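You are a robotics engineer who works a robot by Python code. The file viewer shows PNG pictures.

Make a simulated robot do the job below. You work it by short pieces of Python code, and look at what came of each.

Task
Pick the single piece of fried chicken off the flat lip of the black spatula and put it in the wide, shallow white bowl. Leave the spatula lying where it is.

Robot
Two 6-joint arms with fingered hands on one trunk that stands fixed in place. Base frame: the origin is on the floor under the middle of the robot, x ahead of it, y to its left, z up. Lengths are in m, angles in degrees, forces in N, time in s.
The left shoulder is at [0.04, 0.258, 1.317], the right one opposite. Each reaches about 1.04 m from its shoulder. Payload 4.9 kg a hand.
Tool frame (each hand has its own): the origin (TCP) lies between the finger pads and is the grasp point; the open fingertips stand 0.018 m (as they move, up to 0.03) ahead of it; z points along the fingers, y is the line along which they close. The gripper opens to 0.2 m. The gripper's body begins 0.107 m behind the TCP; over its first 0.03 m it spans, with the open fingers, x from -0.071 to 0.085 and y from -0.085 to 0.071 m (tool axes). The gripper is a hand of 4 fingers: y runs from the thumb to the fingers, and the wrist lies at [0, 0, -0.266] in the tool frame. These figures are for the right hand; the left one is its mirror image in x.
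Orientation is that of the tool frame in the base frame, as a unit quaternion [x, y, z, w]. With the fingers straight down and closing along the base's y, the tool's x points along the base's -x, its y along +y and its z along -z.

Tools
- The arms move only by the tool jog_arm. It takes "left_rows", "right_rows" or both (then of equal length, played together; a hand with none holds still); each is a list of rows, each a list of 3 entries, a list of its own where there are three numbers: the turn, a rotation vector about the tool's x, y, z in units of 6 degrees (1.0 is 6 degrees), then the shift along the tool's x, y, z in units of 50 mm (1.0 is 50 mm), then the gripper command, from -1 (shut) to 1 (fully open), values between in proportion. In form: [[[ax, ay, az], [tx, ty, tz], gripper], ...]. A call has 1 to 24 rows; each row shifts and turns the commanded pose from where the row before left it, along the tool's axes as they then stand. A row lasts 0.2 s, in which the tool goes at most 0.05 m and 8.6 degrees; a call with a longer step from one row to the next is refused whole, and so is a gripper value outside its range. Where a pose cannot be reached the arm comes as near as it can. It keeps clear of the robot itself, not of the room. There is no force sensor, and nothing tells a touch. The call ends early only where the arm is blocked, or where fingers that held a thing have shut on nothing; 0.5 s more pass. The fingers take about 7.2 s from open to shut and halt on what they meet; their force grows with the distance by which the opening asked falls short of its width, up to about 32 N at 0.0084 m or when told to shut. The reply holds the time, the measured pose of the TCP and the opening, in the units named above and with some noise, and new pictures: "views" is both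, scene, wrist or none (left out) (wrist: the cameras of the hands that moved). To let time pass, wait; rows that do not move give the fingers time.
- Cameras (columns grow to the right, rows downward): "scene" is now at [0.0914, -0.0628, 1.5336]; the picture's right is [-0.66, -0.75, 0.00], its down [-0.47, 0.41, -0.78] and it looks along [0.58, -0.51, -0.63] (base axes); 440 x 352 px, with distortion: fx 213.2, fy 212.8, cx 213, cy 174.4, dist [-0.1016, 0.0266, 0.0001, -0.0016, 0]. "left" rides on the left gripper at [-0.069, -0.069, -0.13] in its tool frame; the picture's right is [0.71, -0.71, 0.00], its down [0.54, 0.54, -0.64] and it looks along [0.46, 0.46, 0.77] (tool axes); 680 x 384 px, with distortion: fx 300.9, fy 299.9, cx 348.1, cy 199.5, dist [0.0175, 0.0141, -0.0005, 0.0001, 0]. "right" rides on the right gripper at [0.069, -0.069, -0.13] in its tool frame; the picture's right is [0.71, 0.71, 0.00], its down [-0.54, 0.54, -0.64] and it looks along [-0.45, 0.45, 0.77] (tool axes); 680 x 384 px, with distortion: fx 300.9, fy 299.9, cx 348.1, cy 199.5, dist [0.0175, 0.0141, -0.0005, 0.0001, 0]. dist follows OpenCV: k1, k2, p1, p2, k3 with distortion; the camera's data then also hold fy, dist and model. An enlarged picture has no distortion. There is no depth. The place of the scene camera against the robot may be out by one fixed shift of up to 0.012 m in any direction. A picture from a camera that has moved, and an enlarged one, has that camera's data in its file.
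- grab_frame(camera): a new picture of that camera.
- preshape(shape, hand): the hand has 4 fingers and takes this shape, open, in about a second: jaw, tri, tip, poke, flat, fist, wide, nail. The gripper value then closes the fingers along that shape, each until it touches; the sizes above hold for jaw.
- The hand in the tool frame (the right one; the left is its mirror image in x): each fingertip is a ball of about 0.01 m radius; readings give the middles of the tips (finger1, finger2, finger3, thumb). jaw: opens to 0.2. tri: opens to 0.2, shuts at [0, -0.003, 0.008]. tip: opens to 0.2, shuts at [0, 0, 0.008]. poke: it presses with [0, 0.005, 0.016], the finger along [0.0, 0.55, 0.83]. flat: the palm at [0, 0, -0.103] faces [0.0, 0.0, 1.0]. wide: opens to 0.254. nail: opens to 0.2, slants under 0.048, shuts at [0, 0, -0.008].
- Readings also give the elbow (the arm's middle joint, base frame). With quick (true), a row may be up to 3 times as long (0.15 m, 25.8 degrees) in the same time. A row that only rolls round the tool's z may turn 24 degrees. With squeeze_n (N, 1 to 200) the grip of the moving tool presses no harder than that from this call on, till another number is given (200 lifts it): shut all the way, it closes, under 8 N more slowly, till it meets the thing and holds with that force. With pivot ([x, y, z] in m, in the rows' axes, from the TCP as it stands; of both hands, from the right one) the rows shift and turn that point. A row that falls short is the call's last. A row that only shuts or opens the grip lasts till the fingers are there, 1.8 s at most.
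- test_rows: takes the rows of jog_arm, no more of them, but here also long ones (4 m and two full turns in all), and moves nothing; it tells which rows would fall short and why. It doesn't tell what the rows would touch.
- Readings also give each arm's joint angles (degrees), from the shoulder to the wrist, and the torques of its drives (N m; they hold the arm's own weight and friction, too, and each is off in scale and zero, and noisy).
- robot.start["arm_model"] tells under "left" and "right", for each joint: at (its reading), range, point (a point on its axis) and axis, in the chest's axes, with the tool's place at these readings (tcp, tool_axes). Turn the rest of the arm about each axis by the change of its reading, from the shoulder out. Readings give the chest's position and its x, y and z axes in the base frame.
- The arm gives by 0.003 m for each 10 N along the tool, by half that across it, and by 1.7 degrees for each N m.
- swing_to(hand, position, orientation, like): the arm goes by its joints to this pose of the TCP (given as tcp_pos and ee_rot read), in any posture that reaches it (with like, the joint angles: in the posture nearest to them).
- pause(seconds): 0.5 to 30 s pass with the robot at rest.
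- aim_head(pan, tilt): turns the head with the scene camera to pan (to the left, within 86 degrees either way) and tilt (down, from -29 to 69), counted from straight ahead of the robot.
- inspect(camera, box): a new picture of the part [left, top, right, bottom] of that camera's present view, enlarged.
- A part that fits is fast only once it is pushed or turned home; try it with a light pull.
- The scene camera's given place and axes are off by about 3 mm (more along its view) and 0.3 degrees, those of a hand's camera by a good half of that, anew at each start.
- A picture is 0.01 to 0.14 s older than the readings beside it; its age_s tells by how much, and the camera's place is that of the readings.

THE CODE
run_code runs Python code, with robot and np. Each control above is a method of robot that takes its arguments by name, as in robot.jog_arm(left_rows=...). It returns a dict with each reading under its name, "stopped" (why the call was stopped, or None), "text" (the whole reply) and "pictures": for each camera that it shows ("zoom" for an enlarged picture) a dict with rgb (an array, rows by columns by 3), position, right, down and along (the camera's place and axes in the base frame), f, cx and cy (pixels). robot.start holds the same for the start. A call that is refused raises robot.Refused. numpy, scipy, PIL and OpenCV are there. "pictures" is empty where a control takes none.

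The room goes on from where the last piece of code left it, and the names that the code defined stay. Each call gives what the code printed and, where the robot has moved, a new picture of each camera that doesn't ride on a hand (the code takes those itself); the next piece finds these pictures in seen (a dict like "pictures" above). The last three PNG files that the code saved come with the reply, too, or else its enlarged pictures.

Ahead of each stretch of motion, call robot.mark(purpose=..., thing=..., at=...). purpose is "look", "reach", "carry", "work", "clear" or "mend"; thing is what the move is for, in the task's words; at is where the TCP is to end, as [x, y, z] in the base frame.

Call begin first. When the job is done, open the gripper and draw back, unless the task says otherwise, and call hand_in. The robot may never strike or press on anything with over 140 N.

Request:
begin()

```text
The code runs in /workdir/runs/start0.
t: 0.0
left_tcp_pos: [0.737, -0.0206, 1.1474]
left_ee_rot: [0.227, 0.974, 0.0, 0.0]
left_finger_gap: 0.1998
left_shape: jaw
left_fingertips: [[-0.1102, 0.0001, 0.0077], [0.0004, 0.1106, 0.0086], [0.1102, 0.0005, 0.0083], [-0.0005, -0.1103, 0.008]]
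left_joint angles: [79.0, -22.7, 0.0, 33.9, 57.3, -150.2, 146.2]
left_joint torques: [33.05, -5.85, -4.34, 12.73, -0.36, -0.26, -0.54]
left_elbow: [0.3846, 0.1136, 1.2808]
right_tcp_pos: [0.4675, -0.5316, 1.0957]
right_ee_rot: [0.227, 0.974, 0.0, 0.0]
right_finger_gap: 0.1999
right_shape: jaw
right_fingertips: [[0.1086, 0.0, 0.0079], [-0.0001, 0.1092, 0.0077], [-0.1099, 0.0008, 0.0082], [-0.0004, -0.1097, 0.0085]]
right_joint angles: [-4.5, 105.8, 0.0, 107.5, -105.8, 97.2, 103.8]
right_joint torques: [15.19, 21.3, 1.8, -3.8, -0.19, 0.12, 0.2]
right_elbow: [0.0798, -0.6183, 1.4163]
chest position: [-0.0001, -0.0004, 1.3166]
chest axes: [[1.0, 0.0, 0.0], [0.0, 1.0, 0.0], [0.0, 0.0, 1.0]]
head pan, tilt: [-41.3, 38.8]
at 0 s; pictures: scene
```

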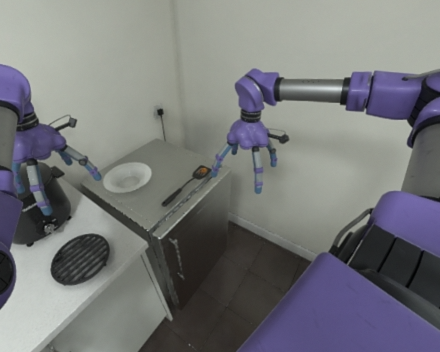

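```python
from PIL import Image
import cv2, json
print(robot.start.keys())
print({k:v for k,v in robot.start['pictures']['scene'].items() if k!='rgb'})
print(robot.start['arm_model'])
z1=robot.inspect(camera='scene',box=[90,130,240,250])
z2=robot.inspect(camera='scene',box=[170,150,230,198])
r=robot.grab_frame(camera='right')
Image.fromarray(z1['pictures']['zoom']['rgb']).save('a.png')
Image.fromarray(z2['pictures']['zoom']['rgb']).save('b.png')
Image.fromarray(r['pictures']['right']['rgb']).save('c.png')
for p in (z1['pictures']['zoom'],z2['pictures']['zoom'],r['pictures']['right']):
    print({k:(v if k!='rgb' else v.shape) for k,v in p.items()})
```

```text
dict_keys(['stopped', 'text', 't', 'left_tcp_pos', 'left_ee_rot', 'left_finger_gap', 'left_shape', 'left_fingertips', 'left_joint angles', 'left_joint torques', 'left_elbow', 'right_tcp_pos', 'right_ee_rot', 'right_finger_gap', 'right_shape', 'right_fingertips', 'right_joint angles', 'right_joint torques', 'right_elbow', 'chest position', 'chest axes', 'head pan, tilt', 'pictures', 'arm_model'])
{'position': array([ 0.0914, -0.0628,  1.5336]), 'right': array([-0.6604, -0.7509,  0.    ]), 'down': array([-0.4709,  0.4141, -0.779 ]), 'along': array([ 0.5849, -0.5145, -0.6271]), 'f': 213.2, 'cx': 213.0, 'cy': 174.4, 'fy': 212.8, 'dist': array([-1.016e-01,  2.660e-02,  1.000e-04, -1.600e-03,  0.000e+00]), 'model': 'radial', 'age_s': 0.03}
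{'left': {'at': [79.01, -22.75, 0.0, 33.87, 57.31, -150.16, 146.15], 'range': [[-66.0, 170.0], [-23.0, 147.0], [0.0, 0.0], [2.0, 144.0], [-164.0, 164.0], [-164.0, 164.0], [-172.0, 172.0]], 'point': [[0.04, 0.1816, 0.0], [0.04, 0.2581, 0.0], [0.1414, 0.2148, -0.0197], [0.3841, 0.1138, -0.0334], [0.5046, 0.0659, -0.0123], [0.7367, -0.021, 0.0962], [0.7368, -0.021, 0.0412]], 'axis': [[0.0, -1.0, 0.0], [0.1906, 0.0, 0.9817], [0.0, 0.0, 0.0], [-0.3796, -0.9222, 0.0737], [-0.8579, 0.321, -0.4011], [-0.859, -0.1137, 0.4992], [-0.0011, -0.0001, 1.0]], 'slides': [False, False, False, False, False, False, False], 'tcp': [0.737, -0.0209, -0.1695], 'tool_axes': [[-0.8964, 0.4432, -0.0009], [0.4432, 0.8964, 0.0006], [0.0011, 0.0001, -1.0]]}, 'right': {'at': [-4.5, 105.82, 0.0, 107.54, -105.76, 97.16, 103.84], 'range': [[-66.0, 170.0], [-23.0, 147.0], [0.0, 0.0], [2.0, 144.0], [-164.0, 164.0], [-164.0, 164.0], [-172.0, 172.0]], 'point': [[0.04, -0.1817, 0.0], [0.04, -0.2581, 0.0], [0.0424, -0.3658, 0.0304], [0.0806, -0.6171, 0.0988], [0.2113, -0.6103, 0.0866], [0.4668, -0.5318, 0.0442], [0.4668, -0.5318, -0.0108]], 'axis': [[0.0, -1.0, 0.0], [-0.9969, 0.0, 0.0784], [0.0, 0.0, 0.0], [0.0754, 0.2726, 0.9592], [0.9441, 0.29, -0.1567], [0.1871, 0.8455, -0.5002], [0.0001, 0.0, -1.0]], 'slides': [False, False, False, False, False, False, False], 'tcp': [0.4668, -0.5318, -0.2215], 'tool_axes': [[-0.8964, 0.4433, -0.0001], [0.4433, 0.8964, 0.0], [0.0001, 0.0, -1.0]]}}
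{'position': array([ 0.0914, -0.0628,  1.5336]), 'right': array([-0.6604, -0.7509,  0.    ]), 'down': array([-0.4709,  0.4141, -0.779 ]), 'along': array([ 0.5849, -0.5145, -0.6271]), 'f': 597.5, 'cx': 361.1, 'cy': 129.0, 'age_s': 0.03, 'rgb': (351, 440, 3)}
{'position': array([ 0.0914, -0.0628,  1.5336]), 'right': array([-0.6604, -0.7509,  0.    ]), 'down': array([-0.4709,  0.4141, -0.779 ]), 'along': array([ 0.5849, -0.5145, -0.6271]), 'f': 1548.1, 'cx': 314.8, 'cy': 178.3, 'age_s': 0.03, 'rgb': (351, 440, 3)}
{'position': array([ 0.3741, -0.5619,  1.2245]), 'right': array([-3.209e-01,  9.471e-01,  1.000e-04]), 'down': array([0.7261, 0.2459, 0.6422]), 'along': array([ 0.6082,  0.2062, -0.7666]), 'f': 300.9, 'cx': 348.1, 'cy': 199.5, 'fy': 299.9, 'dist': array([ 0.0175,  0.0141, -0.0005,  0.0001,  0.    ]), 'model': 'radial', 'age_s': 0.04, 'rgb': (384, 680, 3)}
at 0 s; pictures: a.png, b.png, c.png
```

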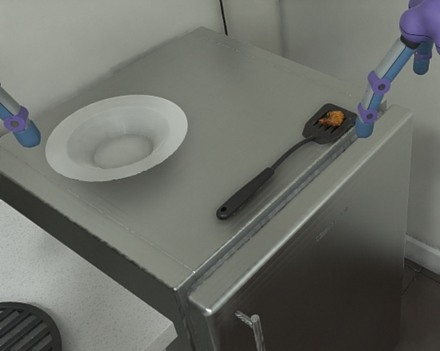

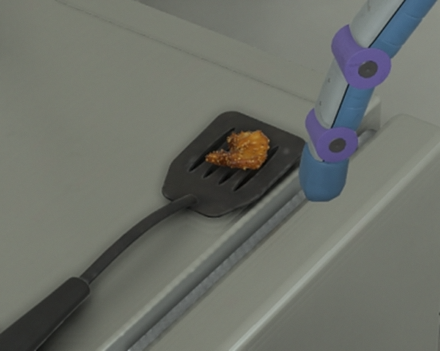

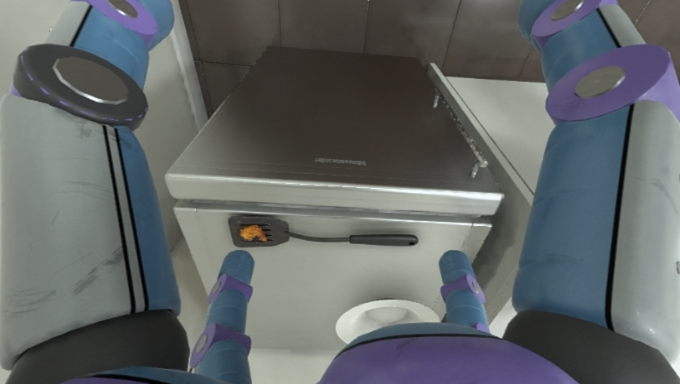

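```python
z3=robot.inspect(camera='right',box=[210,200,320,262])
l=robot.grab_frame(camera='left')
z4=robot.inspect(camera='right',box=[310,220,470,350])
P3=z3['pictures']['zoom'];P1=z1['pictures']['zoom'];P2=z2['pictures']['zoom'];P4=z4['pictures']['zoom'];PL=l['pictures']['left']
Image.fromarray(P3['rgb']).save('a.png')
Image.fromarray(P4['rgb']).save('b.png')
Image.fromarray(PL['rgb']).save('c.png')
for p in (P3,P4,PL):
    print({k:(v if k!='rgb' else v.shape) for k,v in p.items()})
```

```text
{'position': array([ 0.3741, -0.5619,  1.2245]), 'right': array([-3.209e-01,  9.471e-01,  1.000e-04]), 'down': array([0.7261, 0.2459, 0.6422]), 'along': array([ 0.6082,  0.2062, -0.7666]), 'f': 1863.4, 'cx': 852.7, 'cy': -3.1, 'age_s': 0.04, 'rgb': (385, 680, 3)}
{'position': array([ 0.3741, -0.5619,  1.2245]), 'right': array([-3.209e-01,  9.471e-01,  1.000e-04]), 'down': array([0.7261, 0.2459, 0.6422]), 'along': array([ 0.6082,  0.2062, -0.7666]), 'f': 892.5, 'cx': 216.2, 'cy': -61.0, 'age_s': 0.04, 'rgb': (385, 680, 3)}
{'position': array([ 0.7692, -0.1127,  1.2773]), 'right': array([-0.9478, -0.3191, -0.0013]), 'down': array([-0.2452,  0.7257,  0.6429]), 'along': array([-0.2042,  0.6095, -0.766 ]), 'f': 300.9, 'cx': 348.1, 'cy': 199.5, 'fy': 299.9, 'dist': array([ 0.0175,  0.0141, -0.0005,  0.0001,  0.    ]), 'model': 'radial', 'age_s': 0.02, 'rgb': (384, 680, 3)}
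at 0 s; pictures: a.png, b.png, c.png
```

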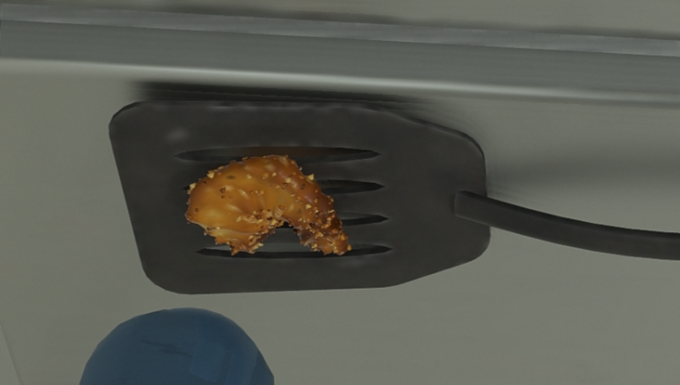

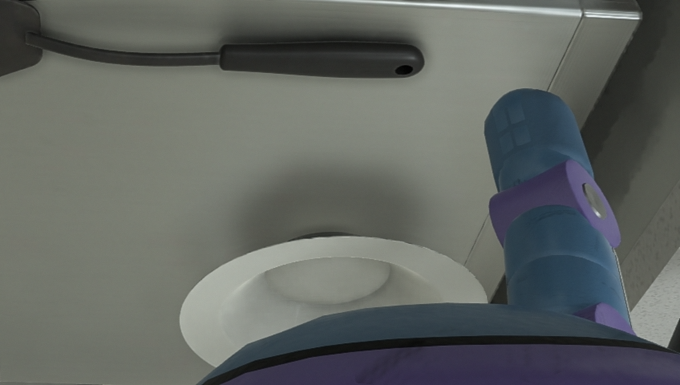

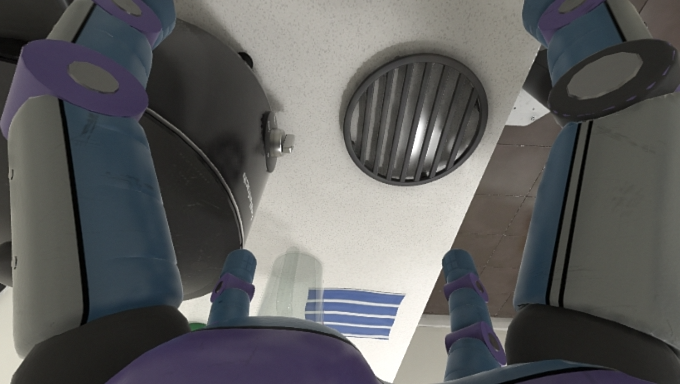

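```python
def ray(P,u,v):
    if 'dist' in P:
        K=np.array([[P['f'],0,P['cx']],[0,P['fy'],P['cy']],[0,0,1]])
        x,y=cv2.undistortPoints(np.array([[[u,v]]],float),K,np.array(P['dist']))[0,0]
    else:
        x=(u-P['cx'])/P['f'];y=(v-P['cy'])/P['f']
    d=P['along']+x*P['right']+y*P['down']
    return np.array(P['position']),d/np.linalg.norm(d)
def tri(*obs):
    A=np.zeros((3,3));b=np.zeros(3);rs=[]
    for P,u,v in obs:
        o,d=ray(P,u,v);M=np.eye(3)-np.outer(d,d);A+=M;b+=M@o;rs.append((o,M))
    X=np.linalg.solve(A,b)
    return X.round(4),[round(float(np.linalg.norm(M@(X-o))),4) for o,M in rs]
def onz(P,u,v,z):
    o,d=ray(P,u,v);return o+d*(z-o[2])/d[2]
def proj(P,X):
    d=np.array(X)-P['position'];x=d@P['right']/(d@P['along']);y=d@P['down']/(d@P['along'])
    if 'dist' in P:
        k1,k2,p1,p2,k3=P['dist'];r2=x*x+y*y;s=1+k1*r2+k2*r2*r2
        x,y=x*s+2*p1*x*y+p2*(r2+2*x*x),y*s+p1*(r2+2*y*y)+2*p2*x*y
    return np.array([P['cx']+P['f']*x,P['cy']+P.get('fy',P['f'])*y])
print('chicken',tri((P2,245,149),(P3,255,200)))
print('chicken tip',tri((P2,207,158),(P3,348,249)))
print('neck',tri((P2,191,200),(P3,460,204)))
print('handle start',tri((P2,84,282),(P4,220,58)))
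print('hole',tri((P1,223,210),(P4,403,70)))
print('corner',tri((P2,226,112),(P3,157,288)))
print('corner2',tri((P2,163,190),(P3,488,250)))
zb=robot.inspect(camera='scene',box=[98,152,160,202]);PB=zb['pictures']['zoom']
zc=robot.inspect(camera='scene',box=[184,158,220,187]);PC=zc['pictures']['zoom']
def sv(P,n,s=2):
    im=Image.fromarray(P['rgb']);im.resize((im.width*s,im.height*s),Image.LANCZOS).save(n)
sv(PB,'a.png');sv(PC,'b.png')
```

```text
chicken (array([ 0.776 , -0.5977,  0.8659]), [0.0033, 0.0033])
chicken tip (array([ 0.7847, -0.5703,  0.8676]), [0.0039, 0.0039])
neck (array([ 0.7703, -0.5436,  0.854 ]), [0.0047, 0.0047])
handle start (array([ 0.74  , -0.4342,  0.8642]), [0.0045, 0.0045])
hole (array([ 0.7171, -0.3258,  0.8609]), [0.0052, 0.0052])
corner (array([ 0.8254, -0.62  ,  0.8616]), [0.0044, 0.0044])
corner2 (array([ 0.7861, -0.5325,  0.857 ]), [0.0029, 0.0029])
at 0 s; pictures: a.png, b.png
```

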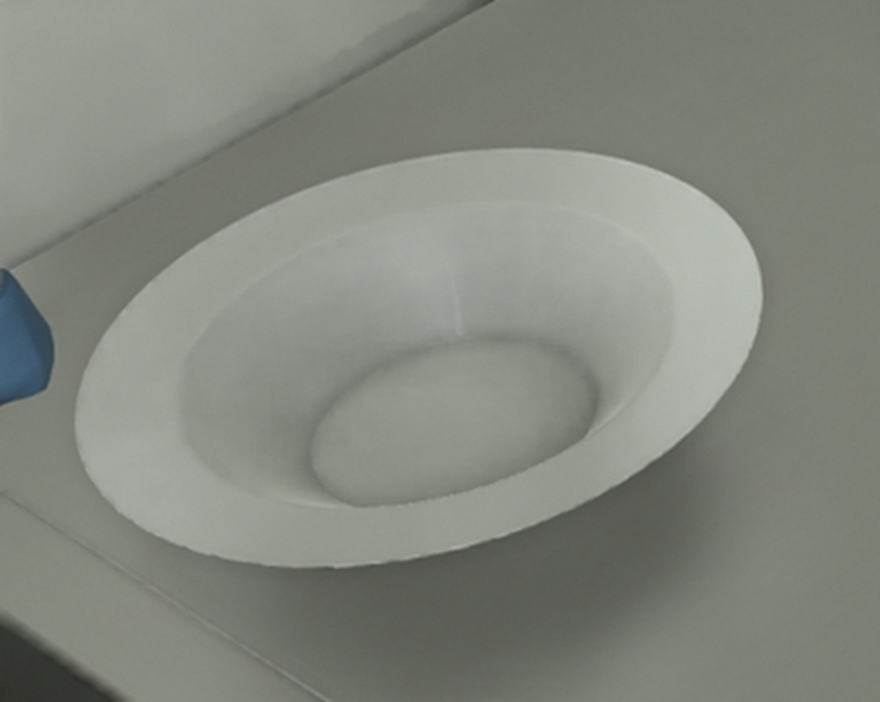

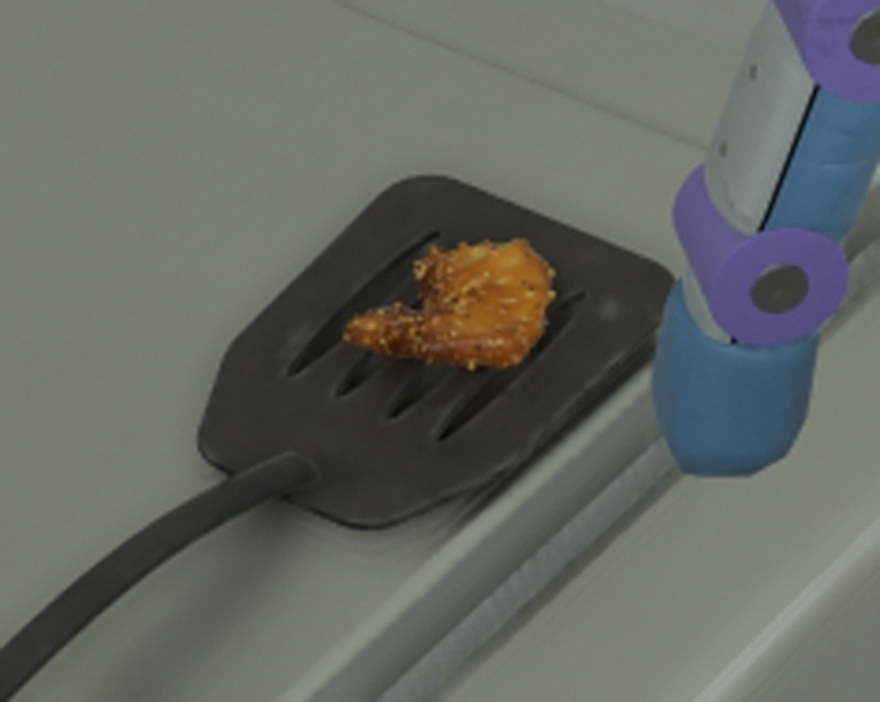

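```python
from scipy.spatial.transform import Rotation as Rot
from PIL import ImageDraw
S=robot.start
def tips(s,h='right'):
    R=Rot.from_quat(s[h+'_ee_rot']);return np.array(s[h+'_tcp_pos'])+R.apply(np.array(s[h+'_fingertips']))
TR=tips(S);TL=tips(S,'left');print(TR,TL)
SC=S['pictures']['scene']
ims=[];ZT=[]
for X in list(TR)+list(TL):
    u,v=proj(SC,X);print(u,v)
    if 15<u<425 and 12<v<340:
        P=robot.inspect(camera='scene',box=[int(u-15),int(v-12),int(u+15),int(v+12)])['pictures']['zoom'];ZT.append((P,X))
        im=Image.fromarray(P['rgb']);d=ImageDraw.Draw(im);c=proj(P,X);rr=P['f']*0.01/((X-P['position'])@P['along'])
        d.ellipse([c[0]-rr,c[1]-rr,c[0]+rr,c[1]+rr],outline='red');ims.append(im);print(c,rr,im.size)
W=Image.new('RGB',(440*4,352*2))
for i,im in enumerate(ims):W.paste(im,(440*(i%4),352*(i//4)))
W.save('a.png')
def top(P,c,z,half=0.07,n=560):
    xs=c[0]+half-np.arange(n)*2*half/n; ys=c[1]+half-np.arange(n)*2*half/n
    X,Y=np.meshgrid(xs,ys,indexing='ij');pts=np.stack([X,Y,np.full_like(X,z)],-1).reshape(-1,3)
    uv=proj(P,pts).reshape(2,n,n).astype(np.float32)
    im=Image.fromarray(cv2.remap(P['rgb'],uv[0],uv[1],cv2.INTER_CUBIC));d=ImageDraw.Draw(im)
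    for k in np.arange(np.ceil((c[0]-half)*100),(c[0]+half)*100):
        r_=(c[0]+half-k/100)*n/2/half;d.line([0,r_,10,r_],fill='yellow');d.text((12,r_-5),'%.2f'%(k/100),fill='yellow')
    for k in np.arange(np.ceil((c[1]-half)*100),(c[1]+half)*100):
        r_=(c[1]+half-k/100)*n/2/half;d.line([r_,0,r_,10],fill='yellow');d.text((r_-12,12),'%.2f'%(k/100),fill='yellow')
    return im
def row(ims,n):
    W=Image.new('RGB',(sum(i.width for i in ims),max(i.height for i in ims)));x=0
    for i in ims:W.paste(i,(x,0));x+=i.width
    W.save(n)
row([top(P3,[0.78,-0.595],0.864),top(PC,[0.78,-0.595],0.864)],'b.png')
```

```text
[[ 0.3700898  -0.48358736  1.0878    ]
 [ 0.5158676  -0.43369584  1.088     ]
 [ 0.56642993 -0.57946981  1.0875    ]
 [ 0.41935983 -0.6301737   1.0872    ]] [[ 0.83588955 -0.06923032  1.1397    ]
 [ 0.78553807  0.07878096  1.1388    ]
 [ 0.63837572  0.02856849  1.1391    ]
 [ 0.68868426 -0.11975609  1.1394    ]]
255.44482588786187 187.827656393951
[224.78993321 186.49936934] 44.50264554597186 (440, 351)
212.46210973987473 172.52017768790364
[226.5006038  182.49052341] 40.819293509453864 (440, 351)
232.1748462268245 151.16166408493007
[221.7032594  178.15023163] 35.619691937203456 (440, 351)
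270.94152298901037 162.89914398416317
[231.74590102 188.17527306] 38.406394710710316 (440, 351)
67.91260961442953 160.6265260633212
[236.48997986 185.36004761] 40.20706364827682 (440, 351)
19.742919070864588 187.82439256529995
[232.60612003 184.58080785] 45.02382080858603 (440, 351)
46.511704556565235 208.22500728665324
[229.93568389 175.95177053] 51.04477002125601 (440, 351)
96.40243367558189 175.14569370288476
[228.36735858 177.36641467] 45.932123133235315 (440, 351)
at 0 s; pictures: a.png, b.png
```

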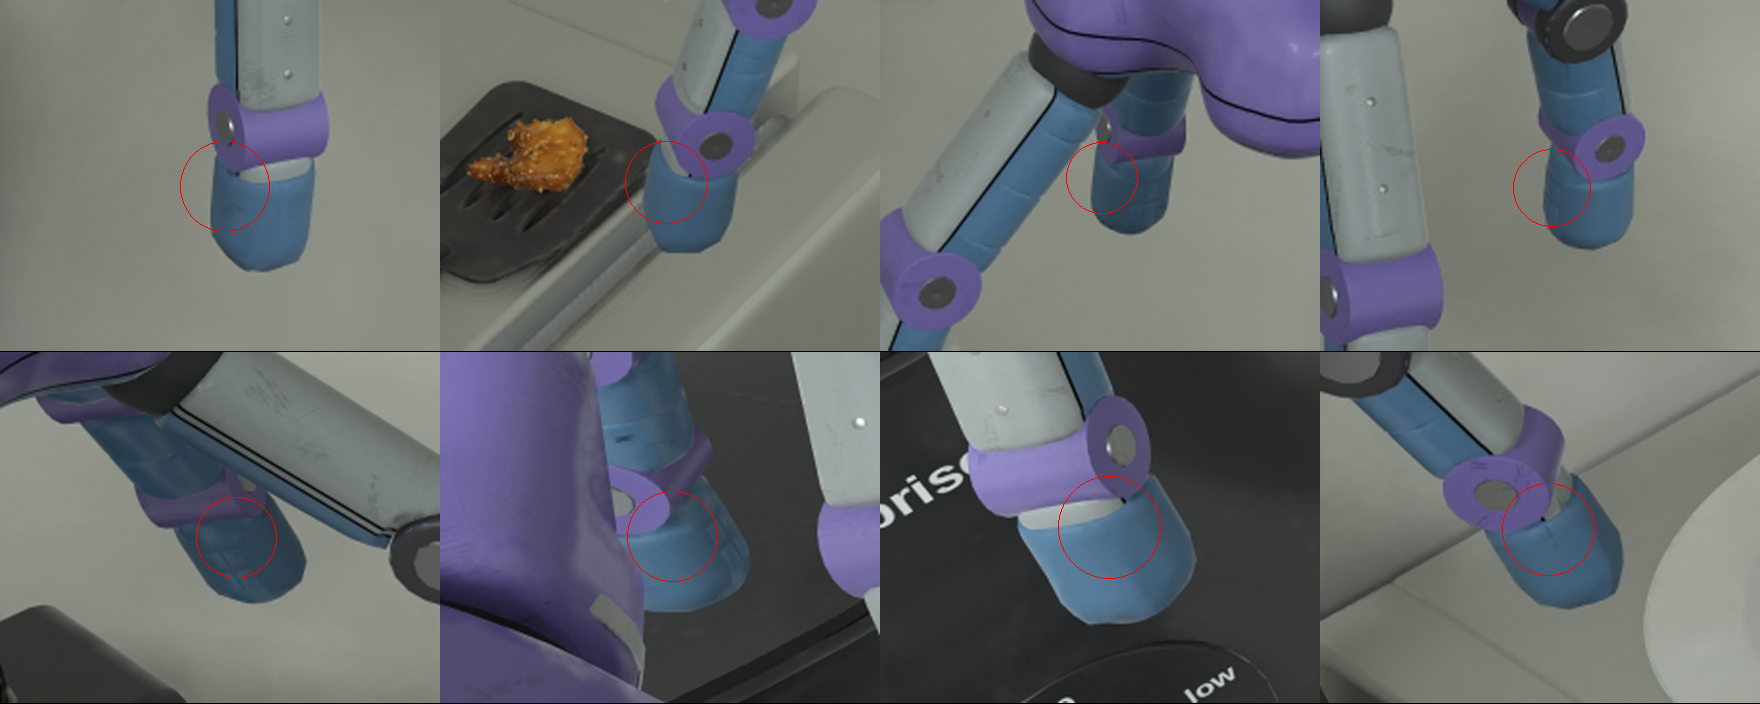

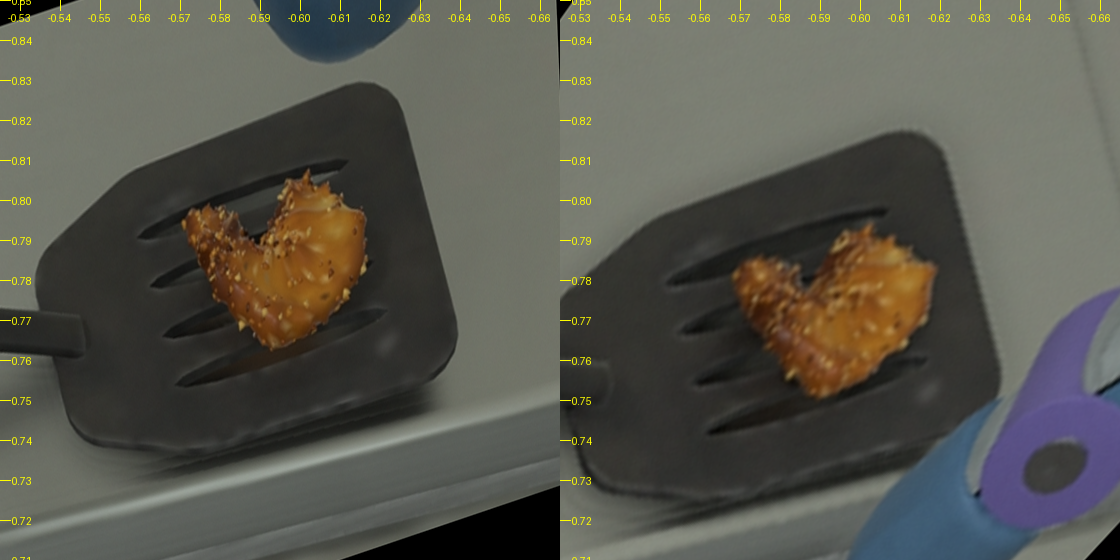

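```python
from scipy.optimize import least_squares
obs={0:(260,225),1:(248,212),2:(250,198),3:(270,210),4:(255,208),6:(240,218),7:(250,208)}
def corr(P,x):
    Q=dict(P);R=Rot.from_rotvec(x[3:6]);Q['position']=P['position']+x[:3]
    for k in('right','down','along'):Q[k]=R.apply(P[k])
    return Q
# slot ends, scene zoom / hand zoom
pairs=[((287/2,376/2),(391,249)),((337/2,396/2),(388,218)),((388/2,418/2),(384,186)),((438/2,440/2),(380,154)),((440/2,231/2),(196,252)),((585/2,292/2),(174,156))]
def res(x):
    r=[]
    for i,uv in obs.items():
        P,X=ZT[i];r+=list((proj(corr(P,x),X)-uv)/6)
    for a,b in pairs:
        o1,d1=ray(corr(PC,x),*a);o2,d2=ray(P3,*b);n=np.cross(d1,d2);n/=np.linalg.norm(n);r.append((o1-o2)@n/0.004)
    return np.r_[r,x[:3]/0.008,x[3:]/0.004]
so=least_squares(res,np.zeros(6));XS=so.x;print(XS,so.fun.round(1))
for a,b in pairs:print(tri((corr(PC,XS),*a),(P3,*b)))
print('tip',tri((corr(PC,XS),345/2,332/2),(P3,348,249)))
print('hole',tri((corr(P1,XS),223,210),(P4,403,70)))
# bowl rim
rimB=np.array([(76,420),(100,340),(200,243),(350,175),(530,148),(660,170),(740,230),(763,295),(735,375),(640,462),(500,535),(340,568),(200,551),(110,500)])/2
rim4=[(180,320),(195,285),(240,256),(330,237),(400,243),(460,266),(487,295),(195,353)]
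def resb(p):
    r=[]
    for P,pts in((corr(PB,XS),rimB),(P4,rim4)):
        for u,v in pts:r.append(np.linalg.norm(onz(P,u,v,p[2])[:2]-p[:2])-p[3])
    return r
sb=least_squares(resb,[0.95,-0.3,0.9,0.1]);print(sb.x,np.round(sb.fun,4))
for z in(0.85,0.855,0.86,0.865,0.87):print(z,onz(corr(PB,XS),455/2,422/2,z),onz(corr(PB,XS),310/2,455/2,z),onz(corr(PB,XS),598/2,395/2,z))
```

```text
[ 0.01009115 -0.00242811  0.00208539  0.0014122  -0.00036868  0.00266149] [ 0.1 -0.8  1.1 -0.2 -0.   0.4 -0.7  0.7 -0.6  0.5  0.5 -0.5 -0.6  0.1
  0.   0.1  0.1  0.  -0.1 -0.   1.3 -0.3  0.3  0.4 -0.1  0.7]
(array([ 0.8023, -0.5593,  0.8542]), [0.0, 0.0])
(array([ 0.7888, -0.5624,  0.8551]), [0.0002, 0.0002])
(array([ 0.7756, -0.5656,  0.8554]), [0.0002, 0.0002])
(array([ 0.7629, -0.5688,  0.8557]), [0.0001, 0.0001])
(array([ 0.8164, -0.6125,  0.8585]), [0.0002, 0.0002])
(array([ 0.779 , -0.6225,  0.8582]), [0.0001, 0.0001])
tip (array([ 0.7965, -0.571 ,  0.8631]), [0.0003, 0.0003])
hole (array([ 0.7225, -0.3246,  0.862 ]), [0.0006, 0.0006])
[ 0.96308251 -0.27029077  0.89411198  0.1144855 ] [-0.0006 -0.0002 -0.0002 -0.0008 -0.0003  0.0002 -0.0006  0.0006  0.0003
 -0.0017  0.0007  0.002   0.0005 -0.0003 -0.0001  0.0002  0.0003  0.
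 -0.0016 -0.0012  0.0011  0.0016]
0.85 [ 0.96922474 -0.27179669  0.85      ] [ 0.98623455 -0.2251955   0.85      ] [ 0.94907783 -0.3175758   0.85      ]
0.855 [ 0.96289725 -0.27029039  0.855     ] [ 0.97978302 -0.22402903  0.855     ] [ 0.94289725 -0.31573568  0.855     ]
0.86 [ 0.95656976 -0.2687841   0.86      ] [ 0.9733315  -0.22286255  0.86      ] [ 0.93671667 -0.31389557  0.86      ]
0.865 [ 0.95024227 -0.26727781  0.865     ] [ 0.96687997 -0.22169607  0.865     ] [ 0.93053609 -0.31205546  0.865     ]
0.87 [ 0.94391478 -0.26577152  0.87      ] [ 0.96042845 -0.22052959  0.87      ] [ 0.92435551 -0.31021534  0.87      ]
at 0 s; pictures: none, as the robot has not moved
```

```python
P5=robot.inspect(camera='right',box=[225,214,290,251])['pictures']['zoom']
PCc=corr(robot.inspect(camera='scene',box=[193,163,213,179])['pictures']['zoom'],XS)
from scipy.ndimage import gaussian_filter as gf
def rect(P,c,z,half,n):
    xs=c[0]+half-np.arange(n)*2*half/n; ys=c[1]+half-np.arange(n)*2*half/n
    X,Y=np.meshgrid(xs,ys,indexing='ij');pts=np.stack([X,Y,np.full_like(X,z)],-1).reshape(-1,3)
    uv=proj(P,pts).reshape(2,n,n).astype(np.float32)
    return cv2.remap(P['rgb'],uv[0],uv[1],cv2.INTER_CUBIC).astype(float)
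zs=np.arange(0.852,0.882,0.0005);sc=[]
for z in zs:
    a=rect(P5,[0.783,-0.595],z,0.035,280).mean(2);b=rect(PCc,[0.783,-0.595],z,0.035,280).mean(2)
    a=gf(a,1.5);b=gf(b,1.5);a-=gf(a,8);b-=gf(b,8)
    sc.append(gf(a*b,10)/np.sqrt(gf(a*a,10)*gf(b*b,10)+1e-6))
sc=np.array(sc);H=zs[sc.argmax(0)];Cf=sc.max(0)
np.set_printoptions(linewidth=200,suppress=True)
print(((H[40:240:16,40:240:16]-0.857)*1000).round().astype(int));print((Cf[40:240:16,40:240:16]*10).round().astype(int))
row([top(P5,[0.783,-0.595],0.866,0.035),top(PCc,[0.783,-0.595],0.866,0.035)],'a.png')
PR=r['pictures']['right']
row([top(PR,[0.85,-0.38],0.85,0.4,800),top(corr(SC,XS),[0.85,-0.38],0.85,0.4,800)],'b.png')
def ori(az,tilt,roll=0):
    # fingers lean outward along azimuth az; tool x points back at the robot
    R0=Rot.from_matrix(np.array([[-1,0,0],[0,1,0],[0,0,-1]]).T)
    return Rot.from_euler('z',az,degrees=True)*Rot.from_euler('y',-tilt,degrees=True)*Rot.from_euler('z',roll,degrees=True)*R0
def mkrows(p0,R0,poses):
    rows=[]
    for p,R,g in poses:
        rows.append([list((R0.inv()*R).as_rotvec(degrees=True)/6),list(R0.inv().apply(np.array(p)-p0)/0.05),float(g)]);p0=np.array(p);R0=R
    return rows
p0=np.array(S['right_tcp_pos']);R0=Rot.from_quat(S['right_ee_rot'])
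for az,t in[(0,0),(-24,16),(0,18),(0,22),(15,22),(15,26),(25,30)]:
    print(az,t,robot.test_rows(right_rows=mkrows(p0,R0,[([0.781,-0.597,0.875],ori(az,t),1)]))['text'])
```

```text
[[-3 19 -1 -2 11 12  6 17 17  2 19  7  6]
 [-2 -1  4  0 11  8  6  6  5  3 10  8  7]
 [-5  5  6  8  8  6  6  6  6  9 10 11  9]
 [-4 -4  7  9  8 -5  7  4 10 10 11 12 11]
 [-4  8  9  9 20  8  8 18 11 11 12 12 12]
 [-4 -3 11 22 21  8  8 10 11 12 12 11 11]
 [-3 -3 -5 10  9  9  8 11 11 11 12  8 11]
 [-3 -5 -5 -5 10  9  9 10 10 10 10  7  8]
 [-4 -5 -5 -5 10 10 10  9  9 11  3  7 -2]
 [-4 -4 -4 -4 -5 11 10  9 -1  4  4 -1  0]
 [-3 -3 -5 -5 -4 -3 -3 -4 -1 -1  5 -4  1]
 [-3 -5 -5 -5 -4 -3 -3 -5 -5 -4 -3 -3 -4]
 [-3 -5 -5 -4 -3 -3 -4 -5 -4 -3 -3 -2 -2]]
[[6 4 5 4 0 0 2 3 2 3 2 0 3]
 [4 2 3 3 1 2 6 5 3 3 2 4 4]
 [5 3 4 4 2 4 6 5 4 5 6 7 4]
 [8 5 5 5 3 4 4 5 6 7 7 7 5]
 [7 5 4 3 4 3 5 5 6 7 7 7 6]
 [8 6 4 4 5 4 5 7 7 7 8 7 8]
 [8 8 7 4 4 4 5 6 7 7 7 5 5]
 [8 8 8 5 5 6 6 7 7 7 4 5 6]
 [8 9 8 7 5 6 5 7 6 5 6 5 5]
 [8 9 9 8 7 7 6 6 6 5 6 6 7]
 [8 8 9 9 9 7 8 8 7 6 5 7 9]
 [7 8 9 9 9 8 8 8 7 8 9 8 8]
 [7 8 9 8 8 8 9 9 7 7 7 7 6]]
0 0 right hand would fall short: row 1 (row 1: joint 2 at its end (1 is at the shoulder); short by 0.168 m and 11.0 degrees; no clear posture reaches the last pose from here)
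right fingertips at the last pose, as now bent (base frame): [[0.671, -0.598, 0.867], [0.78, -0.489, 0.867], [0.889, -0.598, 0.867], [0.78, -0.708, 0.867]]
-24 16 right hand would fall short: row 1 (row 1: joint 2 at its end (1 is at the shoulder); short by 0.128 m and 5.0 degrees; another posture of the arm reaches the last pose)
right fingertips at the last pose, as now bent (base frame): [[0.687, -0.556, 0.837], [0.827, -0.499, 0.867], [0.878, -0.641, 0.897], [0.737, -0.699, 0.867]]
0 18 right hand would fall short: row 1 (row 1: joint 1, 2 at its end (1 is at the shoulder); short by 0.096 m and 8.0 degrees; another posture of the arm reaches the last pose)
right fingertips at the last pose, as now bent (base frame): [[0.679, -0.598, 0.833], [0.783, -0.489, 0.867], [0.886, -0.598, 0.901], [0.783, -0.708, 0.867]]
0 22 right hand would fall short: row 1 (row 1: joint 1, 2 at its end (1 is at the shoulder); short by 0.079 m and 6.0 degrees; another posture of the arm reaches the last pose)
right fingertips at the last pose, as now bent (base frame): [[0.682, -0.598, 0.826], [0.783, -0.489, 0.867], [0.884, -0.598, 0.908], [0.783, -0.708, 0.867]]
15 22 right hand would fall short: row 1 (row 1: joint 1, 2 at its end (1 is at the shoulder); short by 0.085 m and 10.0 degrees; another posture of the arm reaches the last pose)
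right fingertips at the last pose, as now bent (base frame): [[0.685, -0.623, 0.826], [0.755, -0.492, 0.867], [0.881, -0.571, 0.908], [0.811, -0.703, 0.867]]
15 26 right hand would fall short: row 1 (row 1: joint 1 at its end (1 is at the shoulder); short by 0.078 m and 10.0 degrees; another posture of the arm reaches the last pose)
right fingertips at the last pose, as now bent (base frame): [[0.689, -0.622, 0.82], [0.755, -0.491, 0.867], [0.878, -0.572, 0.915], [0.812, -0.703, 0.868]]
25 30 right hand would fall short: row 1 (row 1: joint 1 at its end (1 is at the shoulder); short by 0.081 m and 12.0 degrees; another posture of the arm reaches the last pose)
right fingertips at the last pose, as now bent (base frame): [[0.698, -0.636, 0.813], [0.738, -0.497, 0.868], [0.869, -0.556, 0.922], [0.83, -0.696, 0.868]]
at 0 s; pictures: scene, a.png, b.png
```

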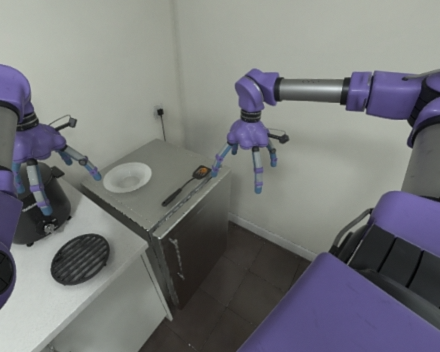

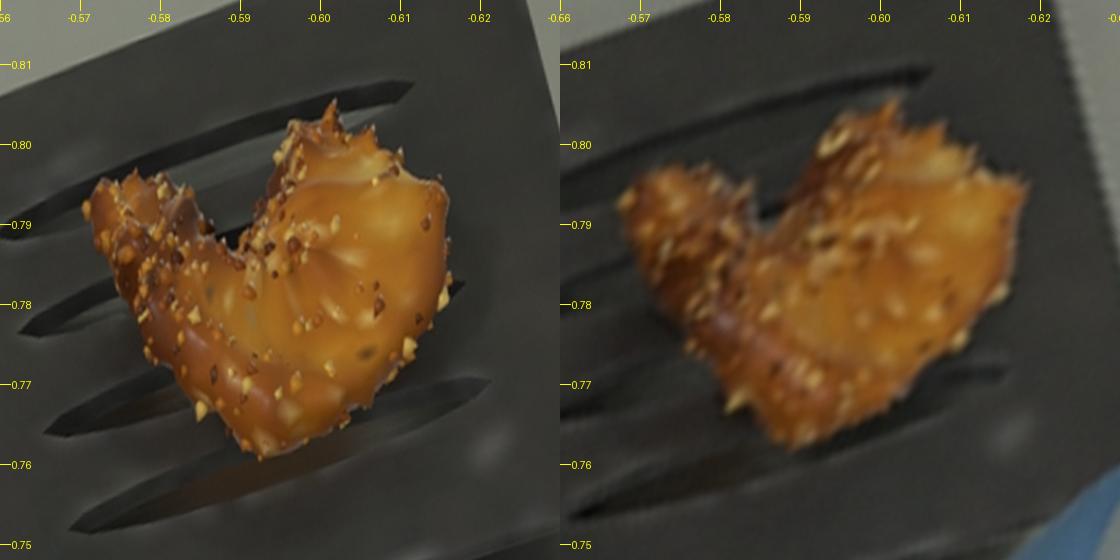

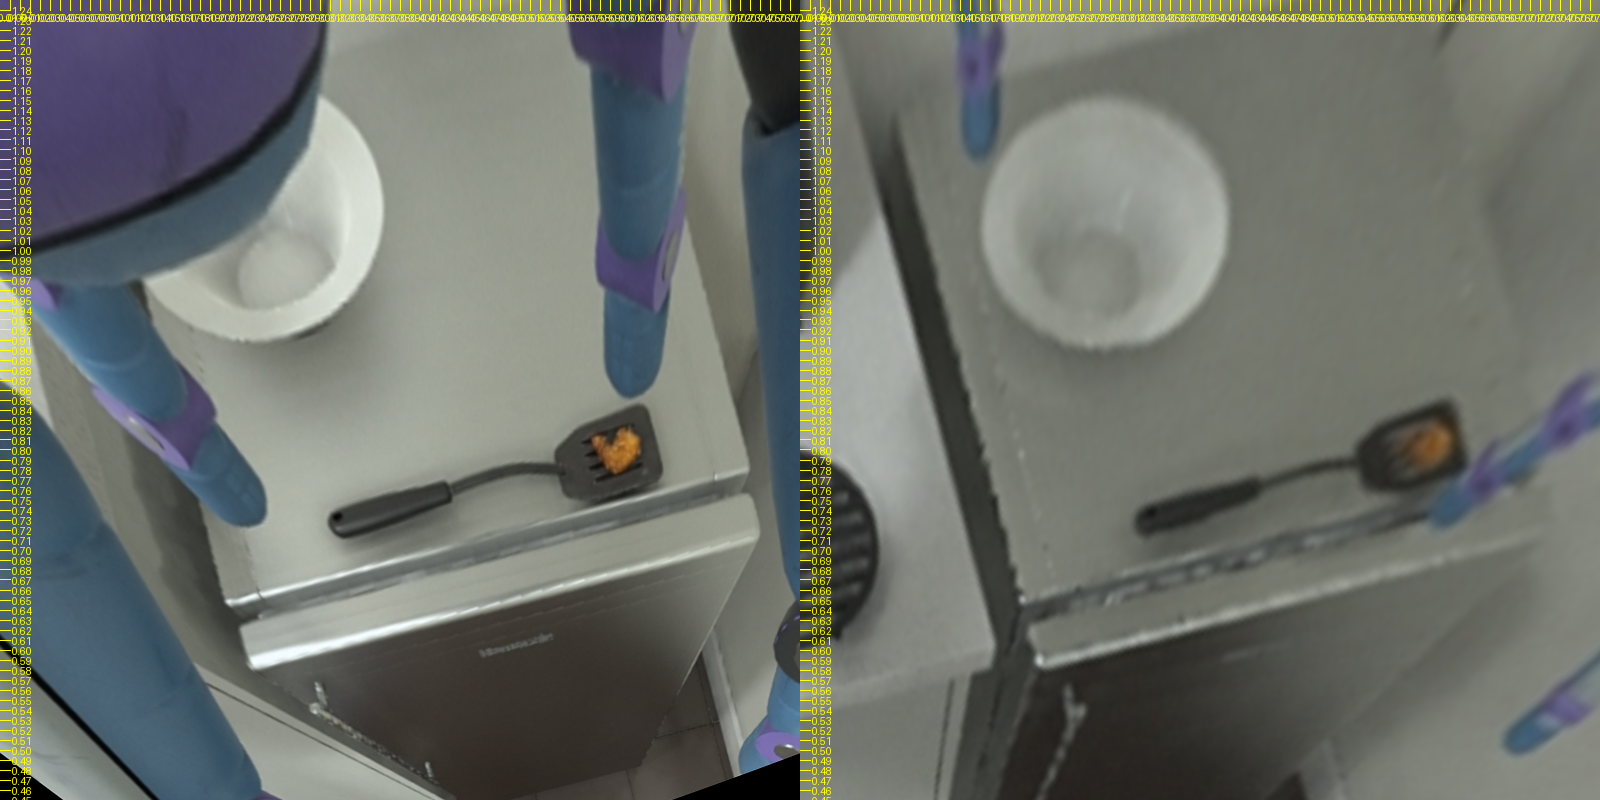

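```python
AM=S['arm_model']['right'];CH=np.array(S['chest position'])
def fk(q):
    R=Rot.identity();t=np.zeros(3);pts=[]
    for i in range(7):
        p=np.array(AM['point'][i]);a=np.array(AM['axis'][i]);pts.append(R.apply(p)+t+CH)
        if np.linalg.norm(a)<.5:continue
        Ri=Rot.from_rotvec(a/np.linalg.norm(a)*np.radians(q[i]-AM['at'][i]))
        t=R.apply(p-Ri.apply(p))+t;R=R*Ri
    return R.apply(AM['tcp'])+t+CH,R*Rot.from_matrix(np.array(AM['tool_axes']).T),pts
RG=np.array(AM['range']);idx=[0,1,3,4,5,6]
def ik(p,R,q0):
    def f(x):
        q=np.zeros(7);q[idx]=x;a,b,_=fk(q);return np.r_[(a-p)*1000,(b*R.inv()).as_rotvec()*300]
    s=least_squares(f,np.clip(np.array(q0)[idx],RG[idx,0]+.01,RG[idx,1]-.01),bounds=(RG[idx,0],RG[idx,1]),max_nfev=60);q=np.zeros(7);q[idx]=s.x;return q,np.linalg.norm(s.fun)
def allik(p,R,n=14):
    out=[];rng=np.random.default_rng(0)
    for k in range(n):
        q,e=ik(np.array(p),R,[60,25,0,30,rng.uniform(-160,160),rng.uniform(-150,150),rng.uniform(-170,170)])
        if e<1 and not any(np.abs(q-o).max()<3 for o in out):out.append(q)
    return [o.round(0) for o in out]
for az,t in[(0,18),(10,20),(15,22),(15,24),(20,25),(25,28)]:print(az,t,allik([0.781,-0.597,0.875],ori(az,t)))
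for p,t,ro in[([0.94,-0.275,0.885],36,90),([0.94,-0.275,0.885],36,-90),([0.955,-0.27,0.885],42,90)]:print(p,t,ro,allik(p,ori(0,t,ro)))
SCc=corr(SC,XS)
print('wall',onz(SCc,232,222,0),onz(SCc,305,259,0))
zz=robot.inspect(camera='scene',box=[0,130,150,270])['pictures']['zoom'];sv(zz,'a.png')
```

```text
0 18 [array([ 58.,  27.,   0.,  27.,  46., -86., -90.])]
10 20 [array([  58.,   28.,    0.,   26.,   51.,  -85., -103.])]
15 22 [array([  58.,   29.,    0.,   26.,   55.,  -84., -110.])]
15 24 [array([  55.,   30.,    0.,   31.,   57.,  -84., -109.])]
20 25 [array([  57.,   30.,    0.,   26.,   59.,  -84., -117.])]
25 28 [array([  58.,   31.,    0.,   23.,   64.,  -82., -125.]), array([  58.,   31.,    0.,   23., -164.,   82.,    7.])]
[0.94, -0.275, 0.885] 36 90 []
[0.94, -0.275, 0.885] 36 -90 []
[0.955, -0.27, 0.885] 42 90 [array([  66.,    1.,    0.,   12.,   12.,  -42., -171.])]
wall [ 0.90712913 -0.99559632  0.        ] [ 0.25875511 -1.16334139 -0.        ]
at 0 s; pictures: a.png
```

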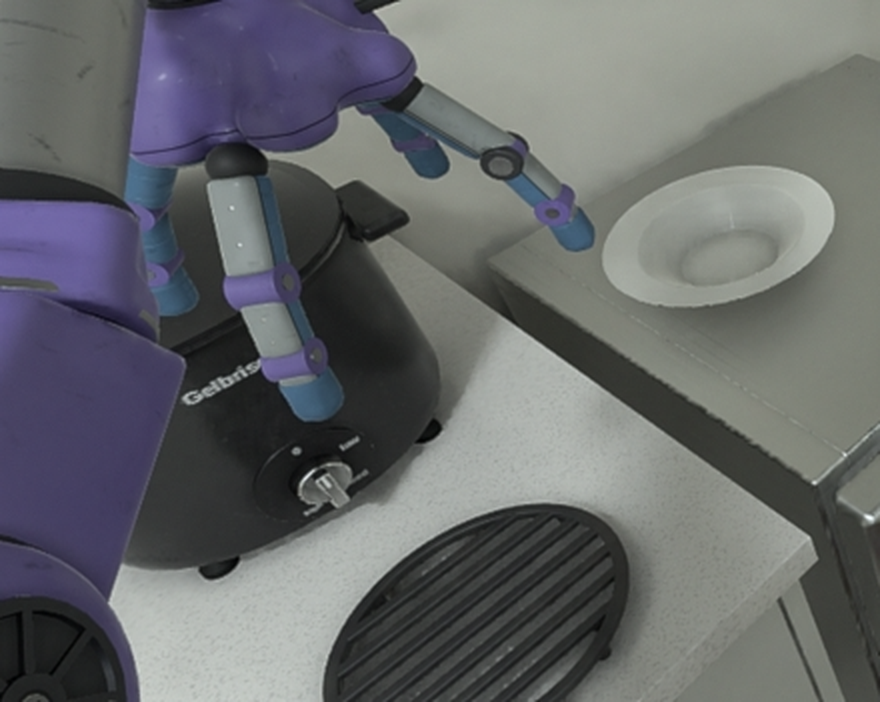

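```python
robot.mark(purpose='reach',thing='piece of fried chicken',at=[0.782,-0.597,0.875])
s=robot.preshape(shape='tip',hand='right');print(s['text'])
pre=np.array([0.735,-0.607,0.995]);Rp=ori(12,21)
qpre,e=ik(pre,Rp,[58,29,0,26,55,-84,-110]);print(qpre,e)
q0=np.array(s['right_joint angles'])
for a in np.linspace(0,1,9):
    p,R,pts=fk(q0+(qpre-q0)*a);print(p.round(3),R.apply([0,0,1]).round(2),pts[3].round(2))
```

```text
t: 0.9
left_tcp_pos: [0.737, -0.0206, 1.1474]
left_ee_rot: [0.227, 0.974, 0.0, 0.0]
left_finger_gap: 0.1998
left_shape: jaw
left_fingertips: [[-0.1102, 0.0001, 0.0077], [0.0004, 0.1106, 0.0086], [0.1102, 0.0005, 0.0083], [-0.0005, -0.1103, 0.008]]
left_joint angles: [79.0, -22.7, 0.0, 33.9, 57.3, -150.2, 146.2]
left_joint torques: [34.31, -4.15, -3.32, 13.19, -0.27, -0.42, -0.49]
left_elbow: [0.3846, 0.1136, 1.2808]
right_tcp_pos: [0.4675, -0.5316, 1.0957]
right_ee_rot: [0.227, 0.974, 0.0, 0.0]
right_finger_gap: 0.1999
right_shape: tip
right_fingertips: [[0.1393, -0.001, -0.0078], [-0.0001, 0.1092, 0.0077], [-0.14, -0.0015, -0.0073], [-0.0004, -0.1097, 0.0085]]
right_joint angles: [-4.5, 105.8, 0.0, 107.5, -105.8, 97.2, 103.8]
right_joint torques: [14.38, 21.01, 1.48, -2.62, -0.21, 0.01, 0.04]
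right_elbow: [0.0798, -0.6183, 1.4163]
chest position: [-0.0001, -0.0004, 1.3166]
chest axes: [[1.0, 0.0, 0.0], [0.0, 1.0, 0.0], [0.0, 0.0, 1.0]]
head pan, tilt: [-41.3, 38.8]
[  48.04895634   36.55167959    0.           56.79521579   72.04353015 -111.12076319  -84.11138634] 6.93924799530213e-13
[ 0.467 -0.533  1.095] [-0. -0. -1.] [ 0.08 -0.62  1.42]
[ 0.584 -0.486  1.155] [ 0.44  0.37 -0.82] [ 0.07 -0.63  1.36]
[ 0.682 -0.502  1.279] [ 0.8   0.48 -0.35] [ 0.07 -0.63  1.31]
[ 0.73  -0.606  1.395] [0.96 0.23 0.14] [ 0.09 -0.63  1.26]
[ 0.731 -0.756  1.42 ] [ 0.92 -0.23  0.32] [ 0.11 -0.61  1.22]
[ 0.72  -0.867  1.332] [ 0.78 -0.61  0.09] [ 0.15 -0.59  1.18]
[ 0.721 -0.872  1.182] [ 0.66 -0.66 -0.37] [ 0.19 -0.56  1.15]
[ 0.733 -0.767  1.053] [ 0.53 -0.36 -0.77] [ 0.24 -0.52  1.14]
[ 0.735 -0.607  0.995] [ 0.35  0.07 -0.93] [ 0.28 -0.48  1.14]
at 1 s; pictures: scene
```

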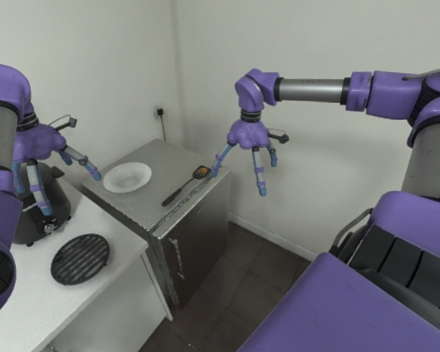

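```python
pre=np.array([0.712,-0.611,1.06]);Rp=ori(12,21)
qpre,e=ik(pre,Rp,qpre);print(qpre,e)
try:
    s=robot.swing_to(hand='right',position=pre.tolist(),orientation=Rp.as_quat().tolist(),like=qpre.tolist())
    print(s['text'])
    PA=robot.grab_frame(camera='right')['pictures']['right'];sv(PA,'a.png')
except robot.Refused as ex:print('refused',ex)
```

```text
[  48.61081829   40.2387984     0.           64.10856548   81.41295345 -122.19071144  -74.99118786] 5.731854109835923e-13
t: 11.0
left_tcp_pos: [0.7371, -0.0207, 1.1474]
left_ee_rot: [0.227, 0.974, 0.0, 0.0]
left_finger_gap: 0.1999
left_shape: jaw
left_fingertips: [[-0.1102, 0.0001, 0.0077], [0.0004, 0.1106, 0.0086], [0.1102, 0.0005, 0.0083], [-0.0005, -0.1103, 0.008]]
left_joint angles: [79.0, -22.8, 0.0, 33.9, 57.3, -150.2, 146.2]
left_joint torques: [33.16, -5.13, -3.38, 11.1, -0.4, -0.33, -0.5]
left_elbow: [0.3846, 0.1136, 1.2808]
right_tcp_pos: [0.7119, -0.6107, 1.0603]
right_ee_rot: [-0.105, 0.978, 0.021, 0.181]
right_finger_gap: 0.1995
right_shape: tip
right_fingertips: [[0.1462, 0.0004, -0.0126], [-0.0001, 0.1092, 0.0077], [-0.1466, -0.0002, -0.0131], [-0.0004, -0.1097, 0.0085]]
right_joint angles: [48.7, 40.3, 0.0, 63.9, 81.5, -122.1, -75.4]
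right_joint torques: [27.18, 12.19, 1.46, 10.52, 0.07, 0.77, 0.12]
right_elbow: [0.2754, -0.5008, 1.1527]
chest position: [0.0, -0.0004, 1.3166]
chest axes: [[1.0, 0.0, -0.0001], [0.0, 1.0, 0.0], [0.0001, 0.0, 1.0]]
head pan, tilt: [-41.3, 38.8]
at 11 s; pictures: scene, a.png
```

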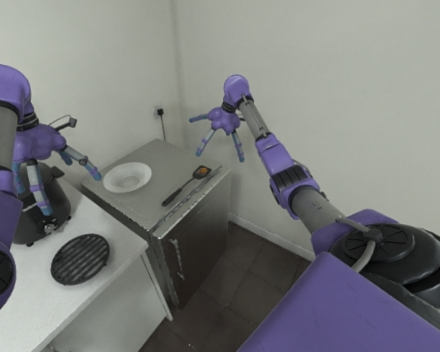

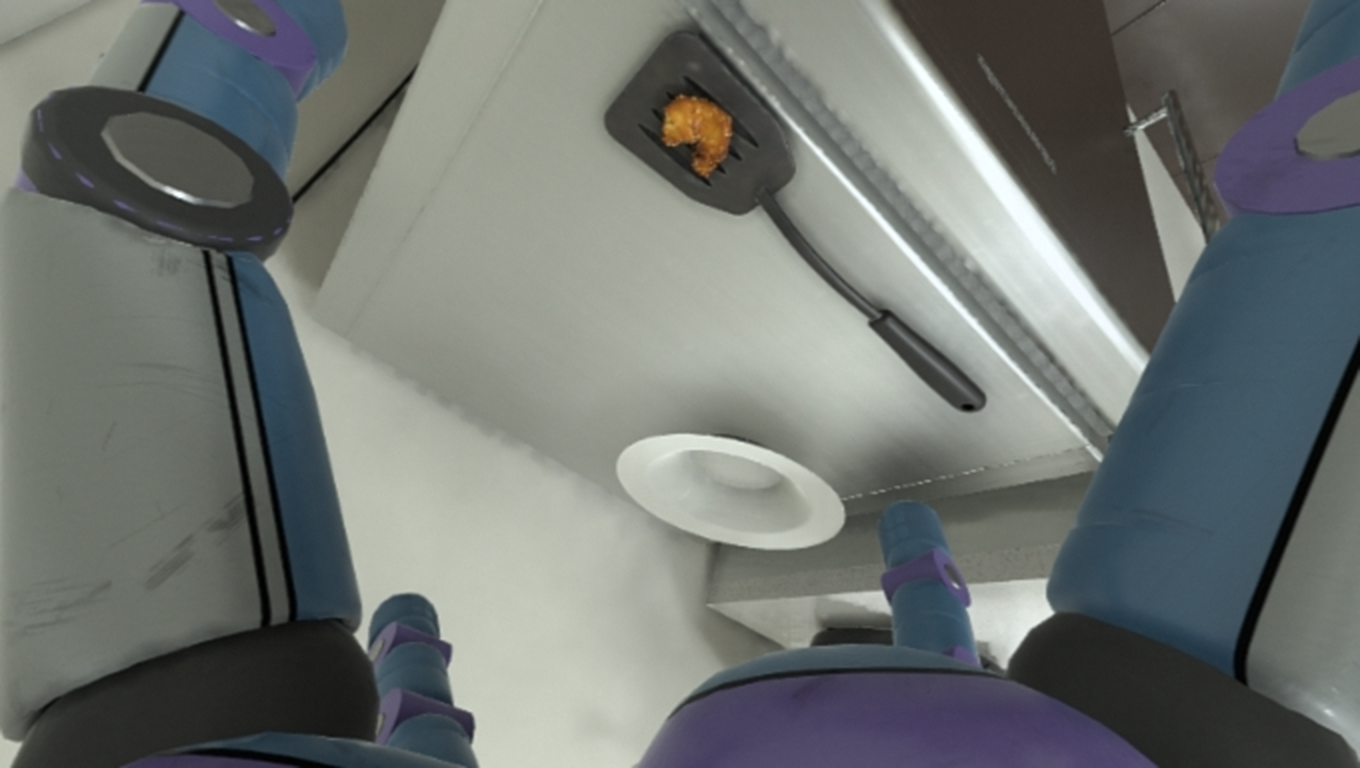

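```python
PA1=robot.inspect(camera='right',box=[300,38,400,94])['pictures']['zoom'];sv(PA1,'a.png')
PA2=robot.inspect(camera='right',box=[298,206,434,283])['pictures']['zoom'];sv(PA2,'b.png')
def sweep(Pa,Pb,c=[0.783,-0.595],half=0.05,n=400,sg=8):
    zs=np.arange(0.846,0.878,0.00025);sc=[]
    for z in zs:
        a=rect(Pa,c,z,half,n).mean(2);b=rect(Pb,c,z,half,n).mean(2)
        a=gf(a,1.2);b=gf(b,1.2);a-=gf(a,6);b-=gf(b,6)
        sc.append(gf(a*b,sg)/np.sqrt(gf(a*a,sg)*gf(b*b,sg)+1e-6))
    sc=np.array(sc);return zs[sc.argmax(0)],sc.max(0)
def annot(P,H,Cf,z,c=[0.783,-0.595],half=0.05,th=0.6):
    im=top(P,c,z,half,800);d=ImageDraw.Draw(im)
    for i in range(20,400,16):
        for j in range(20,400,16):
            if Cf[i,j]>th:d.text((2*j-8,2*i-5),'%.1f'%((H[i,j]-0.85)*1000),fill='cyan')
    return im
H,Cf=sweep(PA1,P3)
row([annot(PA1,H,Cf,0.864),top(P3,[0.783,-0.595],0.864,0.05,800)],'c.png')
```

```text
at 11 s; pictures: a.png, b.png, c.png
```

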